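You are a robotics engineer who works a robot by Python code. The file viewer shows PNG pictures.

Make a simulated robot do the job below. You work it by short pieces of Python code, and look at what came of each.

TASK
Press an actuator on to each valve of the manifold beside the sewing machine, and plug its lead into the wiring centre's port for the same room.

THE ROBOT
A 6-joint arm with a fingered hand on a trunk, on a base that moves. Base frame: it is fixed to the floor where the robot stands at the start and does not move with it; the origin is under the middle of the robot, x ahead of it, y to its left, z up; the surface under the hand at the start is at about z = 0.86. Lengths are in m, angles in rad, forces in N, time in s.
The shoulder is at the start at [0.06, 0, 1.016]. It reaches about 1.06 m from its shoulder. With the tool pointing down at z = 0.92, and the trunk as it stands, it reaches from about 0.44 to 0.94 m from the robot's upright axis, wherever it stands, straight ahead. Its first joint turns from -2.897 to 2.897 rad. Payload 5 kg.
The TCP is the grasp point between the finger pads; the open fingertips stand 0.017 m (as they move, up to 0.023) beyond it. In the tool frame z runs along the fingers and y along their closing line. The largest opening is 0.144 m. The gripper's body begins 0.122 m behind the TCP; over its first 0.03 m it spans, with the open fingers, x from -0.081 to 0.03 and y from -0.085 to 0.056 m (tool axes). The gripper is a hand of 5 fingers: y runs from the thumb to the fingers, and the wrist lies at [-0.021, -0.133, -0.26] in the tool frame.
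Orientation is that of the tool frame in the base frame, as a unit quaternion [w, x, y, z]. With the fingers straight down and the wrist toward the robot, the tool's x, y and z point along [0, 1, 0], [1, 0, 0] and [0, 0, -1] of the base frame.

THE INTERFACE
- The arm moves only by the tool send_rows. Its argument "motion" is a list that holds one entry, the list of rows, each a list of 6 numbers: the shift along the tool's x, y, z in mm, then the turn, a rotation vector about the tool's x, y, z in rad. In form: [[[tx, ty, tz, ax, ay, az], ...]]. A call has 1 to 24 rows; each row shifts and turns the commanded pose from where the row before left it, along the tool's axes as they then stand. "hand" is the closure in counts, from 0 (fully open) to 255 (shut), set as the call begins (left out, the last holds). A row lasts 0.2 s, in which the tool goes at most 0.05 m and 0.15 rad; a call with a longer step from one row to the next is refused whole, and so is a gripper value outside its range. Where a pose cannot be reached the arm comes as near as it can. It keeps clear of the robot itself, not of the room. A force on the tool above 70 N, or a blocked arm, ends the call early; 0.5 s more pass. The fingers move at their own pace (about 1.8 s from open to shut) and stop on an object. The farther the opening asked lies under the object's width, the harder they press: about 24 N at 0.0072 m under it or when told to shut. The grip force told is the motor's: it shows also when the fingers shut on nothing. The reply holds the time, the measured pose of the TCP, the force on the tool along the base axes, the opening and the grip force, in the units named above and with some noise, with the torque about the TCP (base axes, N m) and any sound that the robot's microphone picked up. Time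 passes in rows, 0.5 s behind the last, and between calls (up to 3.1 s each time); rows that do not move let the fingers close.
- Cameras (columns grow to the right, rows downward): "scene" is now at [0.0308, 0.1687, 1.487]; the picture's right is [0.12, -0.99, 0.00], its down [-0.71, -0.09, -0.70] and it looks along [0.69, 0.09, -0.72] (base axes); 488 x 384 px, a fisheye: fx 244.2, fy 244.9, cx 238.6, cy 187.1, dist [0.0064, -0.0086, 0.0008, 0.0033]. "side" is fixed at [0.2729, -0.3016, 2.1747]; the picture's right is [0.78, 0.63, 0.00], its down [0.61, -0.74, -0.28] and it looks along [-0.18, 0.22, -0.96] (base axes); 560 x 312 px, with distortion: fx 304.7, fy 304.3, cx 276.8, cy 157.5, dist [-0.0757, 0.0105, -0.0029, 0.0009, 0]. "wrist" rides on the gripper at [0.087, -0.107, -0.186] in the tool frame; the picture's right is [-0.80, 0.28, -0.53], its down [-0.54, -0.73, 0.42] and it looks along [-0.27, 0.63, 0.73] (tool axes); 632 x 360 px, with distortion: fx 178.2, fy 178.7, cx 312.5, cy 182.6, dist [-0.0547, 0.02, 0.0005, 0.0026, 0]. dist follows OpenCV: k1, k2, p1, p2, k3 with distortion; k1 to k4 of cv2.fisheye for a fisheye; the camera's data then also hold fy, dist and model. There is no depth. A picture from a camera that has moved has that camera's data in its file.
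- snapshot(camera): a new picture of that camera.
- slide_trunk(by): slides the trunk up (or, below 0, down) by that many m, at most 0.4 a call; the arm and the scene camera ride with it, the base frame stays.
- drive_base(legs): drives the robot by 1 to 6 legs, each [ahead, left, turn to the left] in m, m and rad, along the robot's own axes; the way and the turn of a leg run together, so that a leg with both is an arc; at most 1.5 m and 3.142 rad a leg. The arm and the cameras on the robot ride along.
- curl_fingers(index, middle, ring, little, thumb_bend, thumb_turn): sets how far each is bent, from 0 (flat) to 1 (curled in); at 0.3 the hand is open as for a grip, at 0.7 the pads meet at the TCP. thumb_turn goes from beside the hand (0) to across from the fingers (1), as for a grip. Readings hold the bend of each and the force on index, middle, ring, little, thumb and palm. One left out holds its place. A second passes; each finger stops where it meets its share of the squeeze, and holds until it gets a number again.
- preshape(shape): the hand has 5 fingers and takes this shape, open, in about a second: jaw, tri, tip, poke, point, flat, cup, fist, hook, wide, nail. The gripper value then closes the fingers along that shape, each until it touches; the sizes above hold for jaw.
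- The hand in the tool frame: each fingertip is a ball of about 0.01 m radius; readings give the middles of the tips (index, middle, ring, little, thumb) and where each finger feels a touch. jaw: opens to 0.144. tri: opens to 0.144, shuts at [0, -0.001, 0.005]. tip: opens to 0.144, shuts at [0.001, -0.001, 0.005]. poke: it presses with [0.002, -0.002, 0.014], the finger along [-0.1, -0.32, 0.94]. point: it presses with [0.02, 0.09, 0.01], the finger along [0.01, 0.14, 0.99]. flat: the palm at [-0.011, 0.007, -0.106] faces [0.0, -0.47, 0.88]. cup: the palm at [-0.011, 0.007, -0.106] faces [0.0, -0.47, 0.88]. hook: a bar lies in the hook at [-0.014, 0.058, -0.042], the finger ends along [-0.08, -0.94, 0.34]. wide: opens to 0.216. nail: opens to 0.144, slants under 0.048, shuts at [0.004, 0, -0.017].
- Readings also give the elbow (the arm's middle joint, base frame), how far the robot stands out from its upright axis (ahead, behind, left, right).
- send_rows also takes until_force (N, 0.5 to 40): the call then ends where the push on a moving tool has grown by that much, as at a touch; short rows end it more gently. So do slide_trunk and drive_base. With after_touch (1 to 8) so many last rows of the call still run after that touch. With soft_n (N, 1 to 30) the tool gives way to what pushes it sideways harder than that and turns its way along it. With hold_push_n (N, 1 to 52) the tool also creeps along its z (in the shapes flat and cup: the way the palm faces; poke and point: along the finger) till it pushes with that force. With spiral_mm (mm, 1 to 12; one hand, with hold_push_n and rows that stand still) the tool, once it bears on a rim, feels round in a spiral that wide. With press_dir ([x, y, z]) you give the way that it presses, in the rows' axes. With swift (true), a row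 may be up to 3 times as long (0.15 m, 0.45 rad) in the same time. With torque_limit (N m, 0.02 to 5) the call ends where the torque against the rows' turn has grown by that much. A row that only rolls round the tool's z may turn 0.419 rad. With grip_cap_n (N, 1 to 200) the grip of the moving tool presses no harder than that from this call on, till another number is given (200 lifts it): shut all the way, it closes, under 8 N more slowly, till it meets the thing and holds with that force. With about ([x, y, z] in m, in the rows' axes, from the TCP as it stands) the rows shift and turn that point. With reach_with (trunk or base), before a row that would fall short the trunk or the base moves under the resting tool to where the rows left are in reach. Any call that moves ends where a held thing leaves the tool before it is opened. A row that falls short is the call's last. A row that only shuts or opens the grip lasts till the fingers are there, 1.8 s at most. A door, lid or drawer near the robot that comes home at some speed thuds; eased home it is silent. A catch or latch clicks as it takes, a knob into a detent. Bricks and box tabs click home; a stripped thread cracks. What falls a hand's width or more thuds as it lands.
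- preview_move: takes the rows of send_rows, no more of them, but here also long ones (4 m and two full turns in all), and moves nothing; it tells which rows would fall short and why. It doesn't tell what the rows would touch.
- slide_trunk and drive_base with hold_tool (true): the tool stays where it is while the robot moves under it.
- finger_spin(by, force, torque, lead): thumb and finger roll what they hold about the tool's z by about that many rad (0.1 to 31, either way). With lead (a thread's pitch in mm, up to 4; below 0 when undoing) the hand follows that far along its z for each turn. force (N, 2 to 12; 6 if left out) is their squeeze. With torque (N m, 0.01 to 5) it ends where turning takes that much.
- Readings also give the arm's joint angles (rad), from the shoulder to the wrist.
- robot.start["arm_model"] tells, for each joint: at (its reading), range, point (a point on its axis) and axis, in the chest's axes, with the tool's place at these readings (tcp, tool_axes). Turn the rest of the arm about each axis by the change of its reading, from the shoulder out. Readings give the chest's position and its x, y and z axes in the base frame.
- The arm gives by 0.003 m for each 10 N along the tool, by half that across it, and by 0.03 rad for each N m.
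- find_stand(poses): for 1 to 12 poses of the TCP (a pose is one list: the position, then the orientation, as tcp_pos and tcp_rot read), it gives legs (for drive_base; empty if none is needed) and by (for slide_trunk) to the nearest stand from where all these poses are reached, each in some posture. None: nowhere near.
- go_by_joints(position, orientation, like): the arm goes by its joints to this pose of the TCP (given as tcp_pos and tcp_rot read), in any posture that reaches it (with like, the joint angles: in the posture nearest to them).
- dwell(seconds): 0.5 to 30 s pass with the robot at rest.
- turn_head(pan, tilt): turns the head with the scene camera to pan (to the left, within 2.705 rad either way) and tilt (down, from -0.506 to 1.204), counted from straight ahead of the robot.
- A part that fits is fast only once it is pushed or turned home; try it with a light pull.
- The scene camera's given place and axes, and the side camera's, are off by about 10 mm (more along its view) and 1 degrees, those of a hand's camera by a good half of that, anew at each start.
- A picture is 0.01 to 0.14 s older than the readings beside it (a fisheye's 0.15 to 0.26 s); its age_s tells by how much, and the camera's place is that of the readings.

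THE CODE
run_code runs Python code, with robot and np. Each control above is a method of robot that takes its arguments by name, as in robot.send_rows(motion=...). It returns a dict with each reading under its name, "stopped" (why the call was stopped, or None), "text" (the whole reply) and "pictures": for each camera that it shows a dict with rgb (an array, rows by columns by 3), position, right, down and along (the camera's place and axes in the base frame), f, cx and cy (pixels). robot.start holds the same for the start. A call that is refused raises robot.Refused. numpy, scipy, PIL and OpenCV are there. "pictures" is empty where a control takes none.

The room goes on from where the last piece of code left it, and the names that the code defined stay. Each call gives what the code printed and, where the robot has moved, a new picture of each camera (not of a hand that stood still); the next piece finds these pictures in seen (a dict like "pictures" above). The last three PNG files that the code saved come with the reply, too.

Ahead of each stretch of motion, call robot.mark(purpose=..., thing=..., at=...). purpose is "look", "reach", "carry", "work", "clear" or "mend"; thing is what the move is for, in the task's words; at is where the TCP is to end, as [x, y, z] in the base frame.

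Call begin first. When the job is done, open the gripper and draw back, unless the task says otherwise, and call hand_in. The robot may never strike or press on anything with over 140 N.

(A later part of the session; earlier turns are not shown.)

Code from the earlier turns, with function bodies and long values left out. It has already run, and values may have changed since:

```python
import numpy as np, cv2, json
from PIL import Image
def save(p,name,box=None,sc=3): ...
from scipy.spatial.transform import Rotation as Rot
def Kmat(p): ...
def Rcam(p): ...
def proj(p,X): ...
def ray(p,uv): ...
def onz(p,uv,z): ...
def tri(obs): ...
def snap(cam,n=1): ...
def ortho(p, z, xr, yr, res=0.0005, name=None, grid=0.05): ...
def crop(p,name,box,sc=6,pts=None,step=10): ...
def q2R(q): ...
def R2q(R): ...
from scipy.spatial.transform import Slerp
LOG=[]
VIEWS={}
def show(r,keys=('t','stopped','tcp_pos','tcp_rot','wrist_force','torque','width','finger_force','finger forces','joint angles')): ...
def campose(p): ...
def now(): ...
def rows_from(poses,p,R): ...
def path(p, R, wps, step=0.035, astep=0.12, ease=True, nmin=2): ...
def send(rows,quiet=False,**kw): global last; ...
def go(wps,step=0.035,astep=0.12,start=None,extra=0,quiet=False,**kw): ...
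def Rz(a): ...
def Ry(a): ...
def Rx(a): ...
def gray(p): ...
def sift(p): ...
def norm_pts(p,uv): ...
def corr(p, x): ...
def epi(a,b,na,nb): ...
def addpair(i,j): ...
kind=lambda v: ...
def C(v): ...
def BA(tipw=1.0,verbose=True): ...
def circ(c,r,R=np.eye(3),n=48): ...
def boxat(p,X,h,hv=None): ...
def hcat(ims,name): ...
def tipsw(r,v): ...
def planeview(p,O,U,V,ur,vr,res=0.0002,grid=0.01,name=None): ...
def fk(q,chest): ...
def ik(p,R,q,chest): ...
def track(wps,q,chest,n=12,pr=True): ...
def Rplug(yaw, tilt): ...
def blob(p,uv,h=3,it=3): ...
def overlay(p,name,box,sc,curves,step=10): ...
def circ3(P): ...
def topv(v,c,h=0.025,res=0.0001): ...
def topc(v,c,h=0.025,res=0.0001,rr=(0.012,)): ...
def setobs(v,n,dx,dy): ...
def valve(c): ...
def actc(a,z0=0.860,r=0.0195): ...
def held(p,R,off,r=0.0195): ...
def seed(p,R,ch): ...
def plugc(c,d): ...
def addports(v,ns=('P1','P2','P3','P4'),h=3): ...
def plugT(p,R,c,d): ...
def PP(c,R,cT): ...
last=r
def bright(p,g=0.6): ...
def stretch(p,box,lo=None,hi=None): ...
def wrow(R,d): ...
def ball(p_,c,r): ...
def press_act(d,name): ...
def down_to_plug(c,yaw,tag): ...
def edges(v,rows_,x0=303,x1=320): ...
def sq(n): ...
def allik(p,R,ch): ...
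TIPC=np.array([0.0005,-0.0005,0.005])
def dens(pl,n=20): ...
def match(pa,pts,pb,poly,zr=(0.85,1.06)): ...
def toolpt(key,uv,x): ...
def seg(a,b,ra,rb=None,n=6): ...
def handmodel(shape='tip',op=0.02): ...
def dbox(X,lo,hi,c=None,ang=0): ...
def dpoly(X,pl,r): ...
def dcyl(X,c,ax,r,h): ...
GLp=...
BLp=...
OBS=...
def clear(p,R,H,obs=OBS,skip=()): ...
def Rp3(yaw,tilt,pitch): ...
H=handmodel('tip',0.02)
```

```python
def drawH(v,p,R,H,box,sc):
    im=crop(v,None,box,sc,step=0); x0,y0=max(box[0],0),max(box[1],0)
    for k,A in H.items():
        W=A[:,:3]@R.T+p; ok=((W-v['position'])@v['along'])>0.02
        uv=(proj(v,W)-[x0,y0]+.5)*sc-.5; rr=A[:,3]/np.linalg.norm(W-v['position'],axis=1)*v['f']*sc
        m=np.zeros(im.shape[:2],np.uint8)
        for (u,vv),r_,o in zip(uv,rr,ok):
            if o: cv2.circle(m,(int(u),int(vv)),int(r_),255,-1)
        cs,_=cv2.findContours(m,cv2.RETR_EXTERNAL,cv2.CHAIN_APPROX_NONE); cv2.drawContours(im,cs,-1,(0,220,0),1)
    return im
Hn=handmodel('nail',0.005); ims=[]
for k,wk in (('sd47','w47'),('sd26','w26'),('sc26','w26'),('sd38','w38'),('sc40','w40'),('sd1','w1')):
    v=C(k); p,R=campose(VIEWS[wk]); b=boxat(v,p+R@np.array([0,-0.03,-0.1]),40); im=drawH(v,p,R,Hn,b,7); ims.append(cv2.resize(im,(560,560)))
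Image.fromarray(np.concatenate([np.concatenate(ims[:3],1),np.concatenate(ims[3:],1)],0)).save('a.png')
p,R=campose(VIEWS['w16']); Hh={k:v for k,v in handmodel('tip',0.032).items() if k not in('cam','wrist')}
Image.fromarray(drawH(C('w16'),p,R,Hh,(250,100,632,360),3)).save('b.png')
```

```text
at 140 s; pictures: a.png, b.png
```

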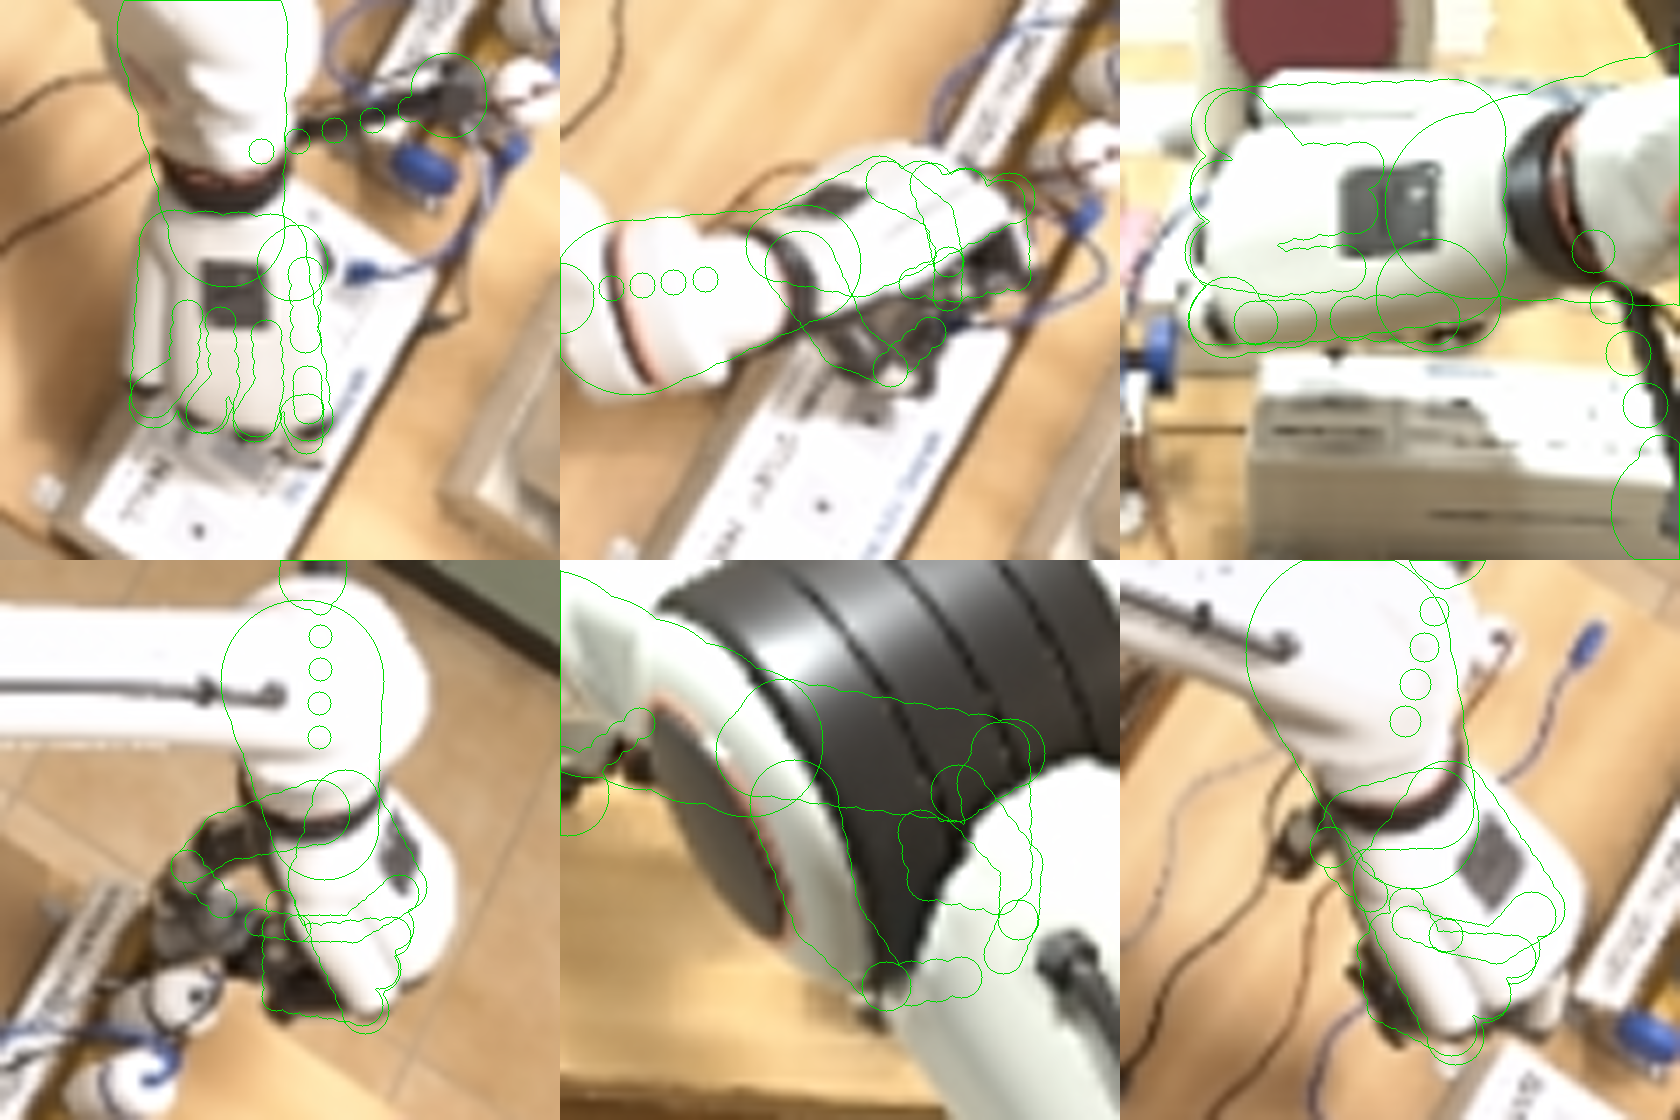

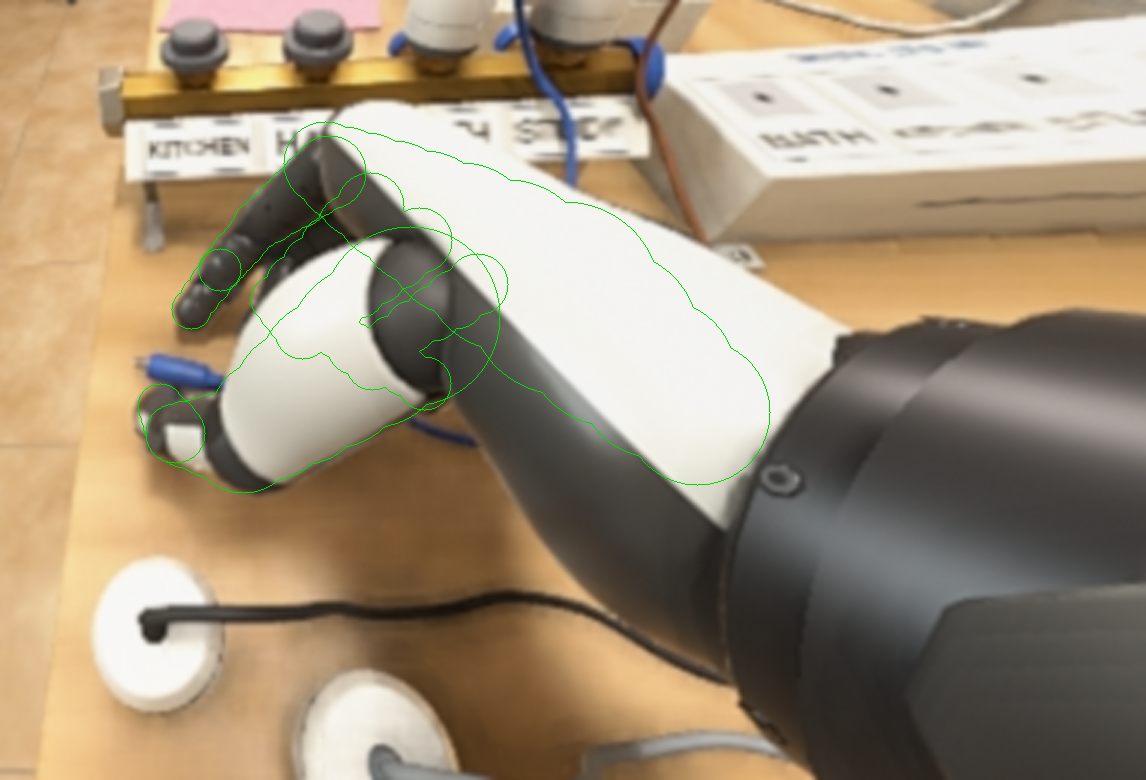

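```python
_hm=handmodel
def handmodel2(shape='tip',op=0.02):
    P=_hm(shape,op)
    P['palm']=np.concatenate([seg(a,b,.017,.026,n=10) for a,b in (((0.015,0.039,-0.107),(0.004,-0.043,-0.168)),((-0.012,0.041,-0.105),(-0.012,-0.04,-0.168)),((-0.038,0.04,-0.105),(-0.03,-0.04,-0.168)),((-0.065,0.034,-0.108),(-0.052,-0.045,-0.168)))])
    return P
H=handmodel2('tip',0.018); A=np.concatenate(list(H.values()))
for name,X,rest in (('body',np.array([0.8145,0.235,0.884]),GLp[1:]),('relief',np.array([0.8145,0.236,0.897]),GLp[2:]),('apex',GLp[2],GLp[4:]),('lead',GLp[3],GLp[5:])):
    ob=dict(OBS); ob['glead']=lambda X_,rest=rest:dpoly(X_,rest,0.002); res=[]
    for yaw in list(range(-130,-10,10))+list(range(60,130,10)):
        for tilt in (range(-30,21,5) if yaw<0 else range(10,45,5)):
            for pitch in (-25,-15,-8,0,8,15,25):
                R=Rp3(yaw,tilt,pitch); p=X-R@TIPC; W=A[:,:3]@R.T+p
                hard=min((ob[k](W)-A[:,3]).min() for k in ('wheel','machine','wc','table','bplug','V','cap','socket'))
                if hard<0.0: continue
                soft=min((ob[k](W)-A[:,3]).min() for k in ('blead','glead'))
                res.append((min(hard,soft+0.015),hard,soft,yaw,tilt,pitch))
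    res.sort(reverse=True); print(name)
    for r_ in res[:7]:
        R=Rp3(*r_[3:]); c=clear(X-R@TIPC,R,H,ob); print('   ',np.round(r_,3),{k:(round(v[0]*1000),v[1]) for k,v in c.items() if v[0]<0.016})
```

```text
body
    [  0.007   0.007  -0.006 -60.      0.     -8.   ] {'wheel': (7, 'palm'), 'wc': (9, 'ttip'), 'table': (11, 'ttip'), 'bplug': (9, 'curl'), 'blead': (-6, 'curl'), 'V': (8, 'wrist'), 'cap': (11, 'thumb'), 'glead': (-2, 'curl')}
    [  0.006   0.006  -0.008 -60.     -5.      0.   ] {'wheel': (9, 'palm'), 'wc': (6, 'curl'), 'table': (13, 'itip'), 'bplug': (8, 'curl'), 'blead': (-8, 'curl'), 'cap': (14, 'thumb'), 'glead': (2, 'curl')}
    [  0.006   0.006  -0.008 -70.      0.     -8.   ] {'wheel': (7, 'palm'), 'wc': (12, 'curl'), 'table': (11, 'ttip'), 'bplug': (6, 'curl'), 'blead': (-8, 'curl'), 'V': (6, 'wrist'), 'cap': (13, 'thumb'), 'glead': (-6, 'curl')}
    [  0.006   0.006  -0.009 -80.     10.    -15.   ] {'wheel': (6, 'palm'), 'machine': (11, 'palm'), 'table': (9, 'ttip'), 'blead': (-6, 'curl'), 'V': (12, 'palm'), 'cap': (10, 'thumb'), 'glead': (-9, 'curl')}
    [  0.005   0.005  -0.002 -50.      5.     -8.   ] {'wheel': (5, 'palm'), 'machine': (13, 'palm'), 'wc': (5, 'ttip'), 'table': (11, 'ttip'), 'blead': (-2, 'curl'), 'V': (10, 'wrist'), 'cap': (7, 'thumb'), 'glead': (2, 'curl')}
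    [  0.005   0.005   0.003 -50.     10.     -8.   ] {'wheel': (5, 'palm'), 'machine': (5, 'palm'), 'wc': (6, 'ttip'), 'table': (11, 'ttip'), 'blead': (4, 'curl'), 'V': (9, 'wrist'), 'cap': (11, 'thumb'), 'glead': (3, 'curl')}
    [  0.003   0.003   0.004 -60.     -5.      8.   ] {'wheel': (3, 'palm'), 'machine': (15, 'palm'), 'wc': (4, 'curl'), 'table': (10, 'itip'), 'bplug': (15, 'curl'), 'blead': (4, 'curl'), 'glead': (6, 'thumb')}
relief
    [  0.008   0.008   0.004 -70.    -10.     15.   ] {'wheel': (12, 'palm'), 'wc': (8, 'curl'), 'bplug': (13, 'curl'), 'blead': (4, 'curl'), 'glead': (7, 'thumb')}
    [  0.007   0.007  -0.004 -60.    -10.      0.   ] {'wheel': (11, 'palm'), 'wc': (7, 'ttip'), 'bplug': (9, 'curl'), 'blead': (-4, 'curl'), 'cap': (13, 'thumb'), 'glead': (4, 'thumb')}
    [   0.007    0.008   -0.008 -100.      -5.      -8.   ] {'wheel': (8, 'palm'), 'wc': (15, 'itip'), 'bplug': (14, 'curl'), 'blead': (-6, 'curl'), 'V': (14, 'palm'), 'cap': (15, 'curl'), 'glead': (-8, 'curl')}
    [  0.006   0.006   0.003 -60.    -10.      8.   ] {'wheel': (8, 'palm'), 'wc': (6, 'ttip'), 'blead': (4, 'thumb'), 'glead': (3, 'thumb')}
    [  0.006   0.006  -0.003 -70.    -10.      8.   ] {'wheel': (14, 'palm'), 'wc': (11, 'ttip'), 'bplug': (6, 'curl'), 'blead': (-3, 'curl'), 'glead': (10, 'thumb')}
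    [  0.006   0.006  -0.008 -70.     -5.      0.   ] {'wheel': (6, 'palm'), 'wc': (13, 'ttip'), 'bplug': (7, 'curl'), 'blead': (-8, 'curl'), 'glead': (7, 'curl')}
    [  0.005   0.005   0.001 -60.    -10.     15.   ] {'wheel': (5, 'palm'), 'machine': (15, 'palm'), 'wc': (6, 'ttip'), 'blead': (10, 'thumb'), 'glead': (1, 'thumb')}
apex
    [  0.012   0.013  -0.003 -90.     -5.     -8.   ] {'wc': (13, 'itip'), 'bplug': (15, 'curl'), 'blead': (-3, 'curl'), 'glead': (10, 'curl')}
    [  0.011   0.011   0.002 -80.    -15.     25.   ] {'wc': (11, 'ttip'), 'bplug': (14, 'curl'), 'blead': (10, 'curl'), 'glead': (2, 'ttip')}
    [  0.011   0.011   0.001 -80.     -5.      8.   ] {'wheel': (11, 'palm'), 'machine': (14, 'cam'), 'wc': (11, 'ttip'), 'bplug': (12, 'curl'), 'blead': (1, 'curl'), 'glead': (14, 'ttip')}
    [  0.01    0.01   -0.001 -80.    -20.     25.   ] {'wc': (10, 'ttip'), 'bplug': (12, 'curl'), 'blead': (8, 'thumb'), 'glead': (-1, 'thumb')}
    [  0.01    0.01   -0.002 -80.     -5.    -15.   ] {'wheel': (15, 'palm'), 'wc': (10, 'ttip'), 'bplug': (15, 'curl'), 'blead': (-2, 'curl'), 'glead': (7, 'curl')}
    [  0.01    0.01   -0.004 -80.     -5.      0.   ] {'wheel': (12, 'palm'), 'wc': (10, 'ttip'), 'bplug': (13, 'curl'), 'blead': (-4, 'curl')}
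    [  0.01    0.012  -0.005 -90.     -5.      0.   ] {'wc': (13, 'itip'), 'bplug': (12, 'curl'), 'blead': (-5, 'curl')}
lead
    [  0.015   0.015   0.003 -70.    -10.      8.   ] {'wc': (15, 'ttip'), 'blead': (3, 'thumb'), 'glead': (4, 'thumb')}
    [   0.015    0.015    0.008 -100.      -5.      -8.   ] {'wc': (15, 'itip'), 'blead': (8, 'curl')}
    [   0.015    0.015    0.006 -100.     -10.      -8.   ] {'wc': (15, 'itip'), 'blead': (6, 'curl'), 'glead': (14, 'curl')}
    [   0.015    0.015    0.003 -100.     -15.      -8.   ] {'wc': (15, 'itip'), 'blead': (3, 'curl'), 'glead': (12, 'curl')}
    [  0.014   0.015  -0.001 -70.    -15.      8.   ] {'wc': (15, 'ttip'), 'blead': (-1, 'thumb'), 'glead': (0, 'thumb')}
    [  0.014   0.014   0.002 -70.    -10.     15.   ] {'wc': (14, 'itip'), 'blead': (4, 'ttip'), 'glead': (2, 'ttip')}
    [   0.014    0.014    0.009 -110.      -5.      -8.   ] {'wheel': (15, 'thumb'), 'wc': (14, 'itip'), 'blead': (9, 'curl'), 'glead': (12, 'curl')}
at 140 s; pictures: none, as the robot has not moved
```

```python
p0,R0=now()
R1=Rp3(-65,-18,3); p1=np.array([0.745,0.16,1.012])
R2=Rp3(-70,-10,8); p2=np.array([0.787,0.232,1.003])
def chkpath(p,R,wps,H,ob=OBS,n=8,thr=0.02):
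    for p1_,R1_ in wps:
        sl=Slerp([0,1],Rot.from_matrix([R,R1_])); worst={}
        for s in np.linspace(0,1,n+1)[1:]:
            c=clear(p+(p1_-p)*s,sl(s).as_matrix(),H,ob)
            for k,v in c.items():
                if v[0]<worst.get(k,(thr,))[0]: worst[k]=(v[0],v[1],s)
        print(np.round(p1_,3),{k:(round(v[0]*1000),v[1],round(v[2],2)) for k,v in worst.items()}); p,R=p1_,R1_
ob=dict(OBS); ob['glead']=lambda X_:dpoly(X_,GLp,0.002)
wa=[(p0+np.array([-0.006,-0.004,0.035]),R0),(p1,R1)]
chkpath(p0,R0,wa,handmodel2('nail',0.0),ob)
chkpath(p1,R1,[(p1,R1)],handmodel2('tip',0.14),ob)
chkpath(p1,R1,[(p2,R2)],handmodel2('tip',0.07),ob)
ch=np.array(last['chest position']); q=np.array(last['joint angles'])
track(wa+[(p2,R2),(GLp[3],R2)],q,ch);
```

```text
[0.739 0.146 0.957] {'wc': (14, 'curl', np.float64(0.12))}
[0.745 0.16  1.012] {}
[0.745 0.16  1.012] {}
[0.787 0.232 1.003] {'glead': (16, 'ttip', np.float64(0.88))}
[0.7392 0.1458 0.9566] [-0.37  0.39  1.89 -1.45  0.68  2.45] sv 0.068 min 0.065 err 0.0000 
[0.745 0.16  1.012] [-0.39  0.47  1.52 -1.04  1.13  1.69] sv 0.097 min 0.071 err 0.0000 
[0.787 0.232 1.003] [-0.44  0.82  0.92 -1.    1.57  1.36] sv 0.062 min 0.062 err 0.0000 
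[0.796 0.237 0.937] [-0.44  0.9   0.95 -0.98  1.46  1.46] sv 0.065 min 0.062 err 0.0000
at 140 s; pictures: none, as the robot has not moved
```

```python
robot.mark(purpose='mend',thing='grey KITCHEN lead that slipped behind the wiring centre',at=[0.787,0.232,1.003])
r=go(wa,step=0.03,start=(p0,R0),quiet=True); print(r['stopped'],r['tcp_pos'],r['wrist_force'])
VIEWS['w48']=snap('wrist',6)
r=robot.preshape(shape='tip'); print(r['stopped'],r['tcp_pos'],r['width'])
r=go([(p2,R2)],step=0.016,start=(p1,R1),hand=212,grip_cap_n=200)
for k,cam in (('w49','wrist'),('sd49','side'),('sc49','scene')): VIEWS[k]=snap(cam,8)
print(r['fingertips'])
a=overlay(C('w48'),None,(180,170,360,330),5,[GLp,BLp]); b=overlay(C('w49'),None,(220,150,380,310),5,[GLp,BLp]); hcat([a,b],'a.png')
```

```text
None [0.7466, 0.162, 1.011] [0.5, 1.1, -0.8]
None [0.747, 0.1618, 1.0106] 0.1352
t : 144.4
stopped : None
tcp_pos : [0.788, 0.2347, 1.0015]
tcp_rot : [-0.083, 0.978, 0.177, 0.072]
wrist_force : [-0.4, -0.3, -0.1]
torque : [0.0, -0.02, -0.05]
width : 0.0267
finger_force : 1.2
finger forces : [0.1, 0.0, 0.0, 0.1, 0.0, 0.0]
joint angles : [-0.443, 0.82, 0.0, 0.916, -1.005, 1.581, 1.356]
  + joints allow a turn about the tool's z of : [0.349, -1.222]
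[[0.0019, 0.0216, 0.0067], [-0.0119, -0.005, -0.0659], [-0.0353, -0.0105, -0.0793], [-0.0517, -0.0121, -0.0878], [0.0002, -0.0254, 0.0038]]
at 144 s; pictures: scene, wrist, side, a.png
```

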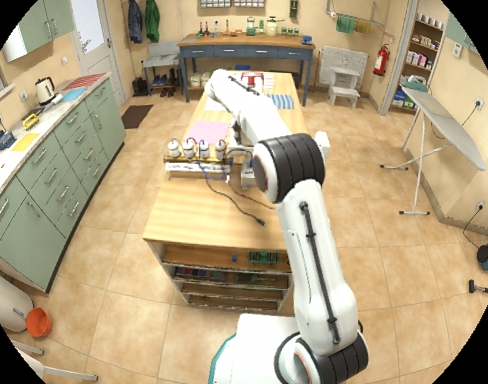

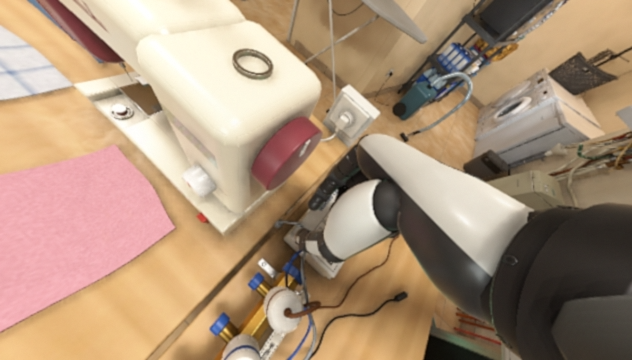

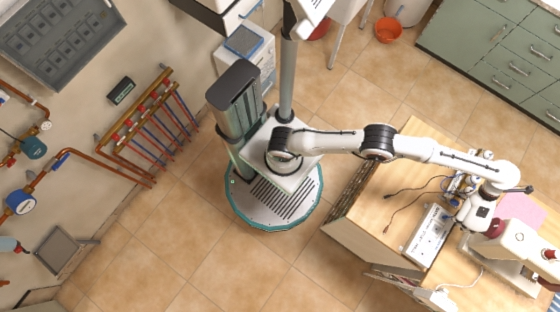

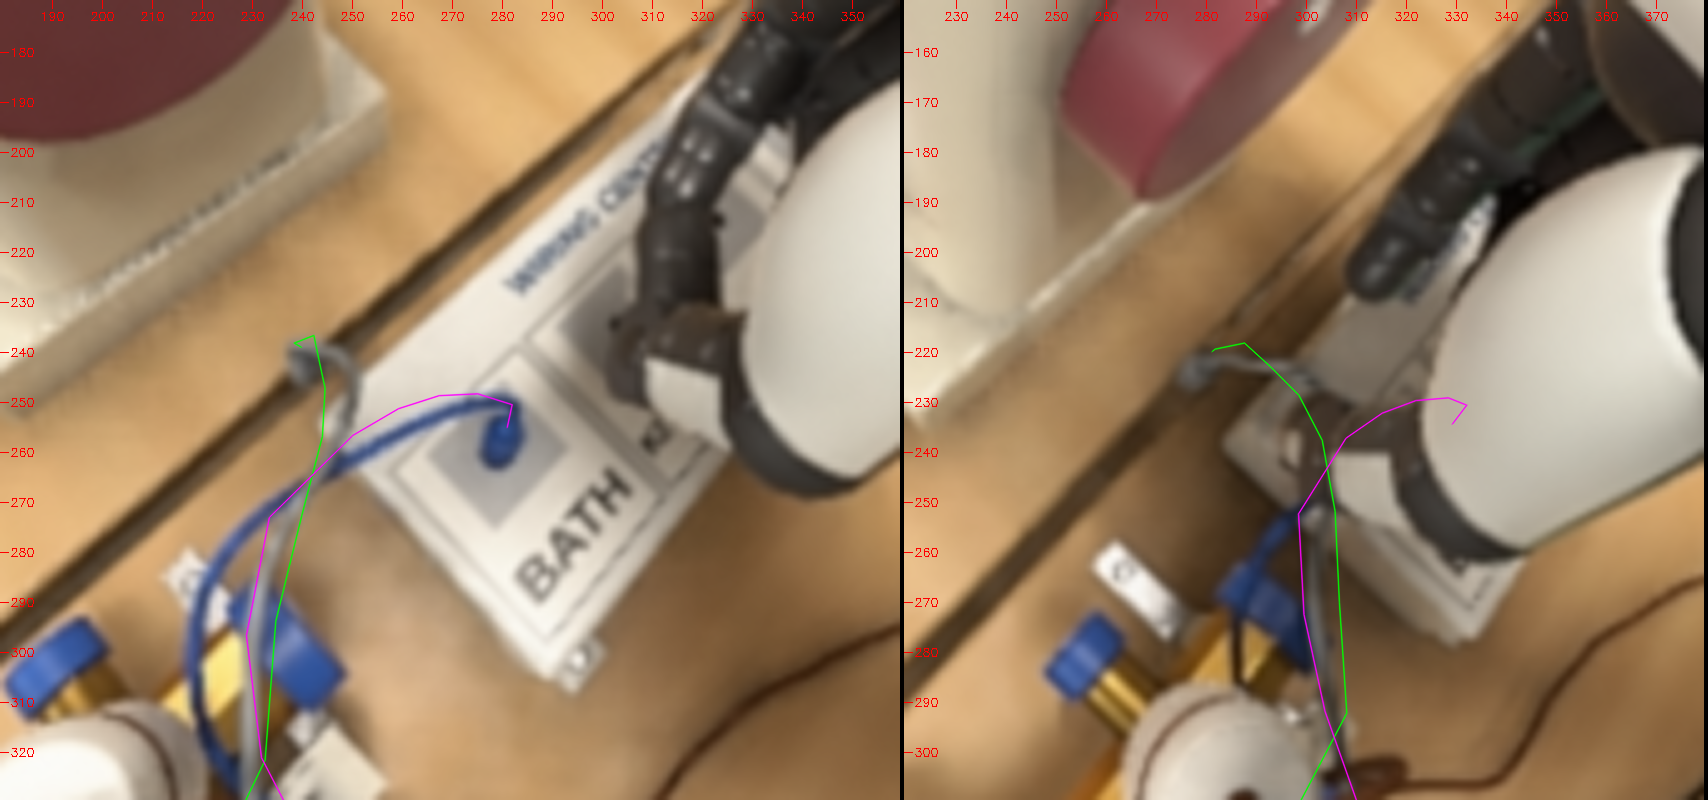

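```python
VIEWS['w49']=snap('wrist',16)
a=crop(bright(C('w47'),0.8),None,(205,212,260,267),10,step=5); b=crop(bright(C('w48'),0.8),None,(218,225,273,280),10,step=5); c=crop(bright(C('w49'),0.7),None,(260,205,315,260),10,step=5); hcat([a,b,c],'a.png')
crop(C('sd49'),'b.png',(430,185,490,245),12,step=10)
for k in ('w47','w48','w49'): print(C(k)['position'])
```

```text
[0.6577 0.2308 1.1366]
[0.7209 0.2636 1.2343]
[0.8052 0.3318 1.2273]
at 144 s; pictures: a.png, b.png
```

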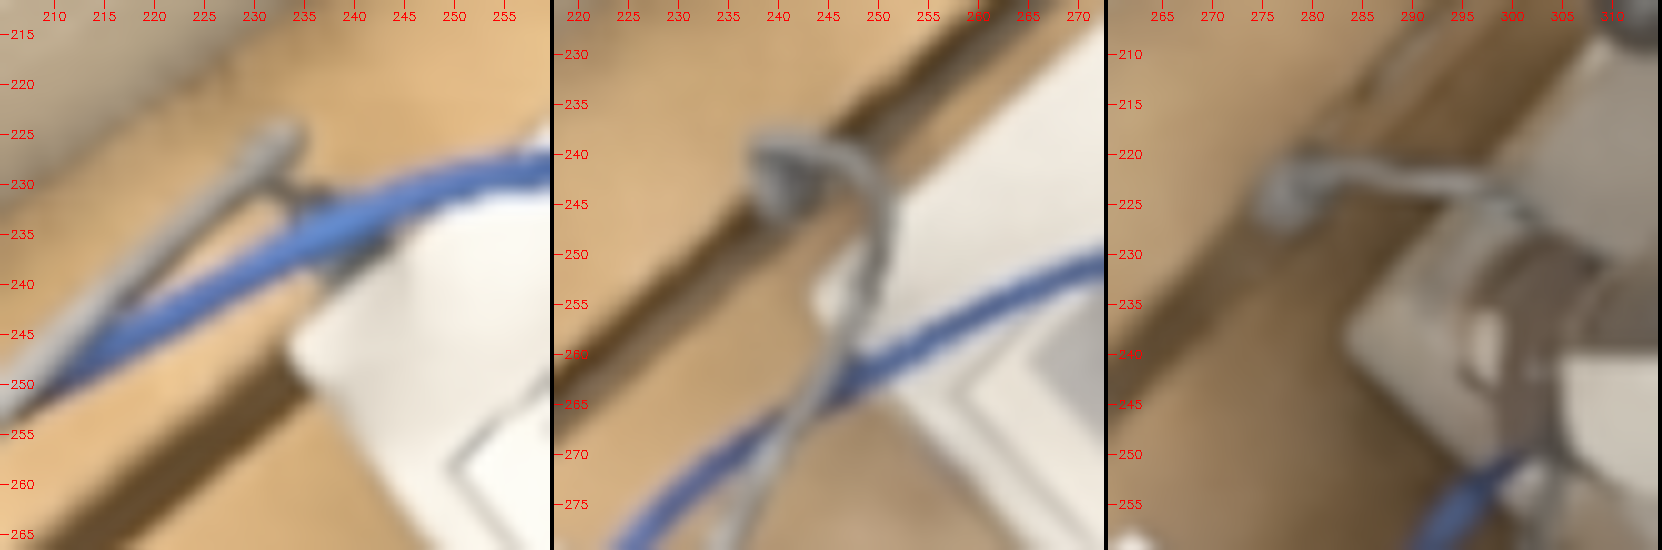

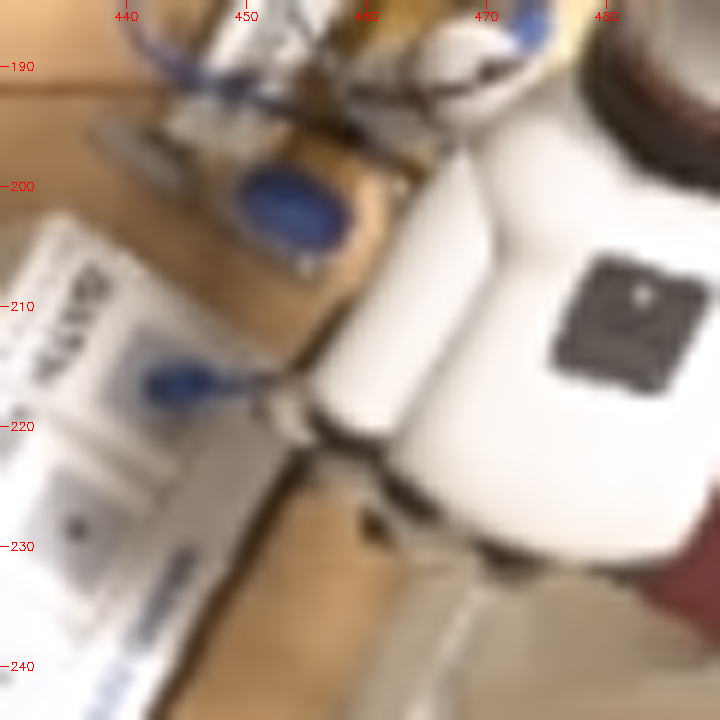

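```python
W7,W8,W9=C('w47'),C('w48'),C('w49')
print('corner',tri([(W7,(233.0,246.2)),(W8,(242.9,254.5)),(W9,(282.6,239))]))
print('plug top',tri([(W7,(235.8,233.5)),(W8,(240.3,241.8)),(W9,(277.8,224.3))]))
print('plug top 78',tri([(W7,(235.8,233.5)),(W8,(240.3,241.8))]))
print('knee',tri([(W7,(231.3,229.5)),(W8,(238.8,239.3)),(W9,(278.5,222.5))]))
print('apex',tri([(W7,(234,225)),(W8,(246,239.7)),(W9,(285,221.8))]))
g8=[(239,239.3),(242,238.9),(246,239.7),(248.5,242),(250.5,246),(249.5,251),(247.5,257),(245,262),(241,267.5),(237,273),(234,279)]
g9=[(278.5,222.5),(283,221.6),(290,222.5),(297,223.5),(301,226),(304,235),(304,250),(302.5,256)]
g7=[(231.3,229.5),(232,227),(234,225),(231,227),(226,231.5),(218,239),(210,248),(203,254),(196,262),(188,274),(182,286)]
print('8-7'); X87=match(W8,g8,W7,g7,(0.88,1.01))
print('8-9'); X89=match(W8,g8,W9,g9,(0.88,1.01))
print('9-7'); X97=match(W9,g9[:5],W7,g7,(0.88,1.01))
```

```text
corner (array([0.7894, 0.2514, 0.9001]), [array([-0.4,  3.7]), array([-2.8,  1.1]), array([ 2.4, -3.8])])
plug top (array([0.8135, 0.239 , 0.8857]), [array([-0.1,  2.2]), array([-1.7,  0.1]), array([ 1.5, -1.8])])
plug top 78 (array([0.8087, 0.2373, 0.8979]), [array([-0.2,  0.2]), array([ 0.1, -0.2])])
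knee (array([0.8146, 0.2399, 0.9002]), [array([0.1, 1.8]), array([-1.8,  0.4]), array([ 1.4, -1.8])])
apex (array([0.8053, 0.2337, 0.9161]), [array([0.8, 3.1]), array([-3.5, -0.7]), array([ 2.6, -1.6])])
8-7
(239, 239.3) [0.81  0.238 0.912] res 0.0 z range 0.91 0.921
(242, 238.9) [0.803 0.235 0.926] res 0.0 z range 0.922 0.927
(246, 239.7) [0.795 0.233 0.937] res 0.1 z range 0.936 0.939
(248.5, 242) [0.787 0.233 0.949] res 0.1 z range 0.947 0.951
(250.5, 246) [0.778 0.236 0.96 ] res 0.0 z range 0.959 0.964
(249.5, 251) [0.772 0.242 0.97 ] res 0.2 z range 0.969 0.971
(247.5, 257) [0.766 0.248 0.976] res 0.1 z range 0.975 0.977
(245, 262) [0.763 0.254 0.978] res 0.3 z range 0.977 0.979
(241, 267.5) [0.761 0.262 0.978] res 0.2 z range 0.977 0.979
(237, 273) [0.759 0.269 0.979] res 0.2 z range 0.978 0.98
(234, 279) [0.756 0.275 0.98 ] res 0.2 z range 0.979 0.981
8-9
(239, 239.3) [0.811 0.238 0.908] res 1.1 z range 0.898 0.974
(242, 238.9) [0.812 0.232 0.894] res 1.9 z range 0.882 0.966
(246, 239.7) [0.81  0.226 0.88 ] res 1.7 z range 0.88 0.951
(248.5, 242) [0.801 0.227 0.891] res 0.0 z range 0.88 0.938
(250.5, 246) [0.782 0.234 0.943] res 0.2 z range 0.941 0.947
(249.5, 251) [0.775 0.24  0.951] res 0.0 z range 0.949 0.953
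(247.5, 257) [0.769 0.247 0.959] res 0.2 z range 0.956 0.961
(245, 262) [0.765 0.254 0.964] res 0.3 z range 0.961 0.966
(241, 267.5) [0.762 0.262 0.972] res 0.2 z range 0.97 0.975
(237, 273) [0.759 0.269 0.979] res 0.1 z range 0.977 0.98
(234, 279) [0.756 0.275 0.98 ] res 1.6 z range 0.976 0.984
9-7
(278.5, 222.5) [0.814 0.246 0.908] res 0.2 z range 0.907 0.91
(283, 221.6) [0.809 0.242 0.916] res 0.1 z range 0.915 0.917
(290, 222.5) [0.8   0.237 0.927] res 0.1 z range 0.926 0.931
(297, 223.5) [0.791 0.235 0.944] res 0.1 z range 0.942 0.945
(301, 226) [0.784 0.236 0.952] res 0.1 z range 0.951 0.954
at 144 s; pictures: none, as the robot has not moved
```

```python
crop(bright(W7,0.9),'a.png',(125,150,335,335),7,step=10)
crop(bright(W8,0.9),'b.png',(140,170,350,330),7,step=10)
crop(bright(W9,0.8),'c.png',(180,175,370,325),8,step=10)
```

```text
at 144 s; pictures: a.png, b.png, c.png
```

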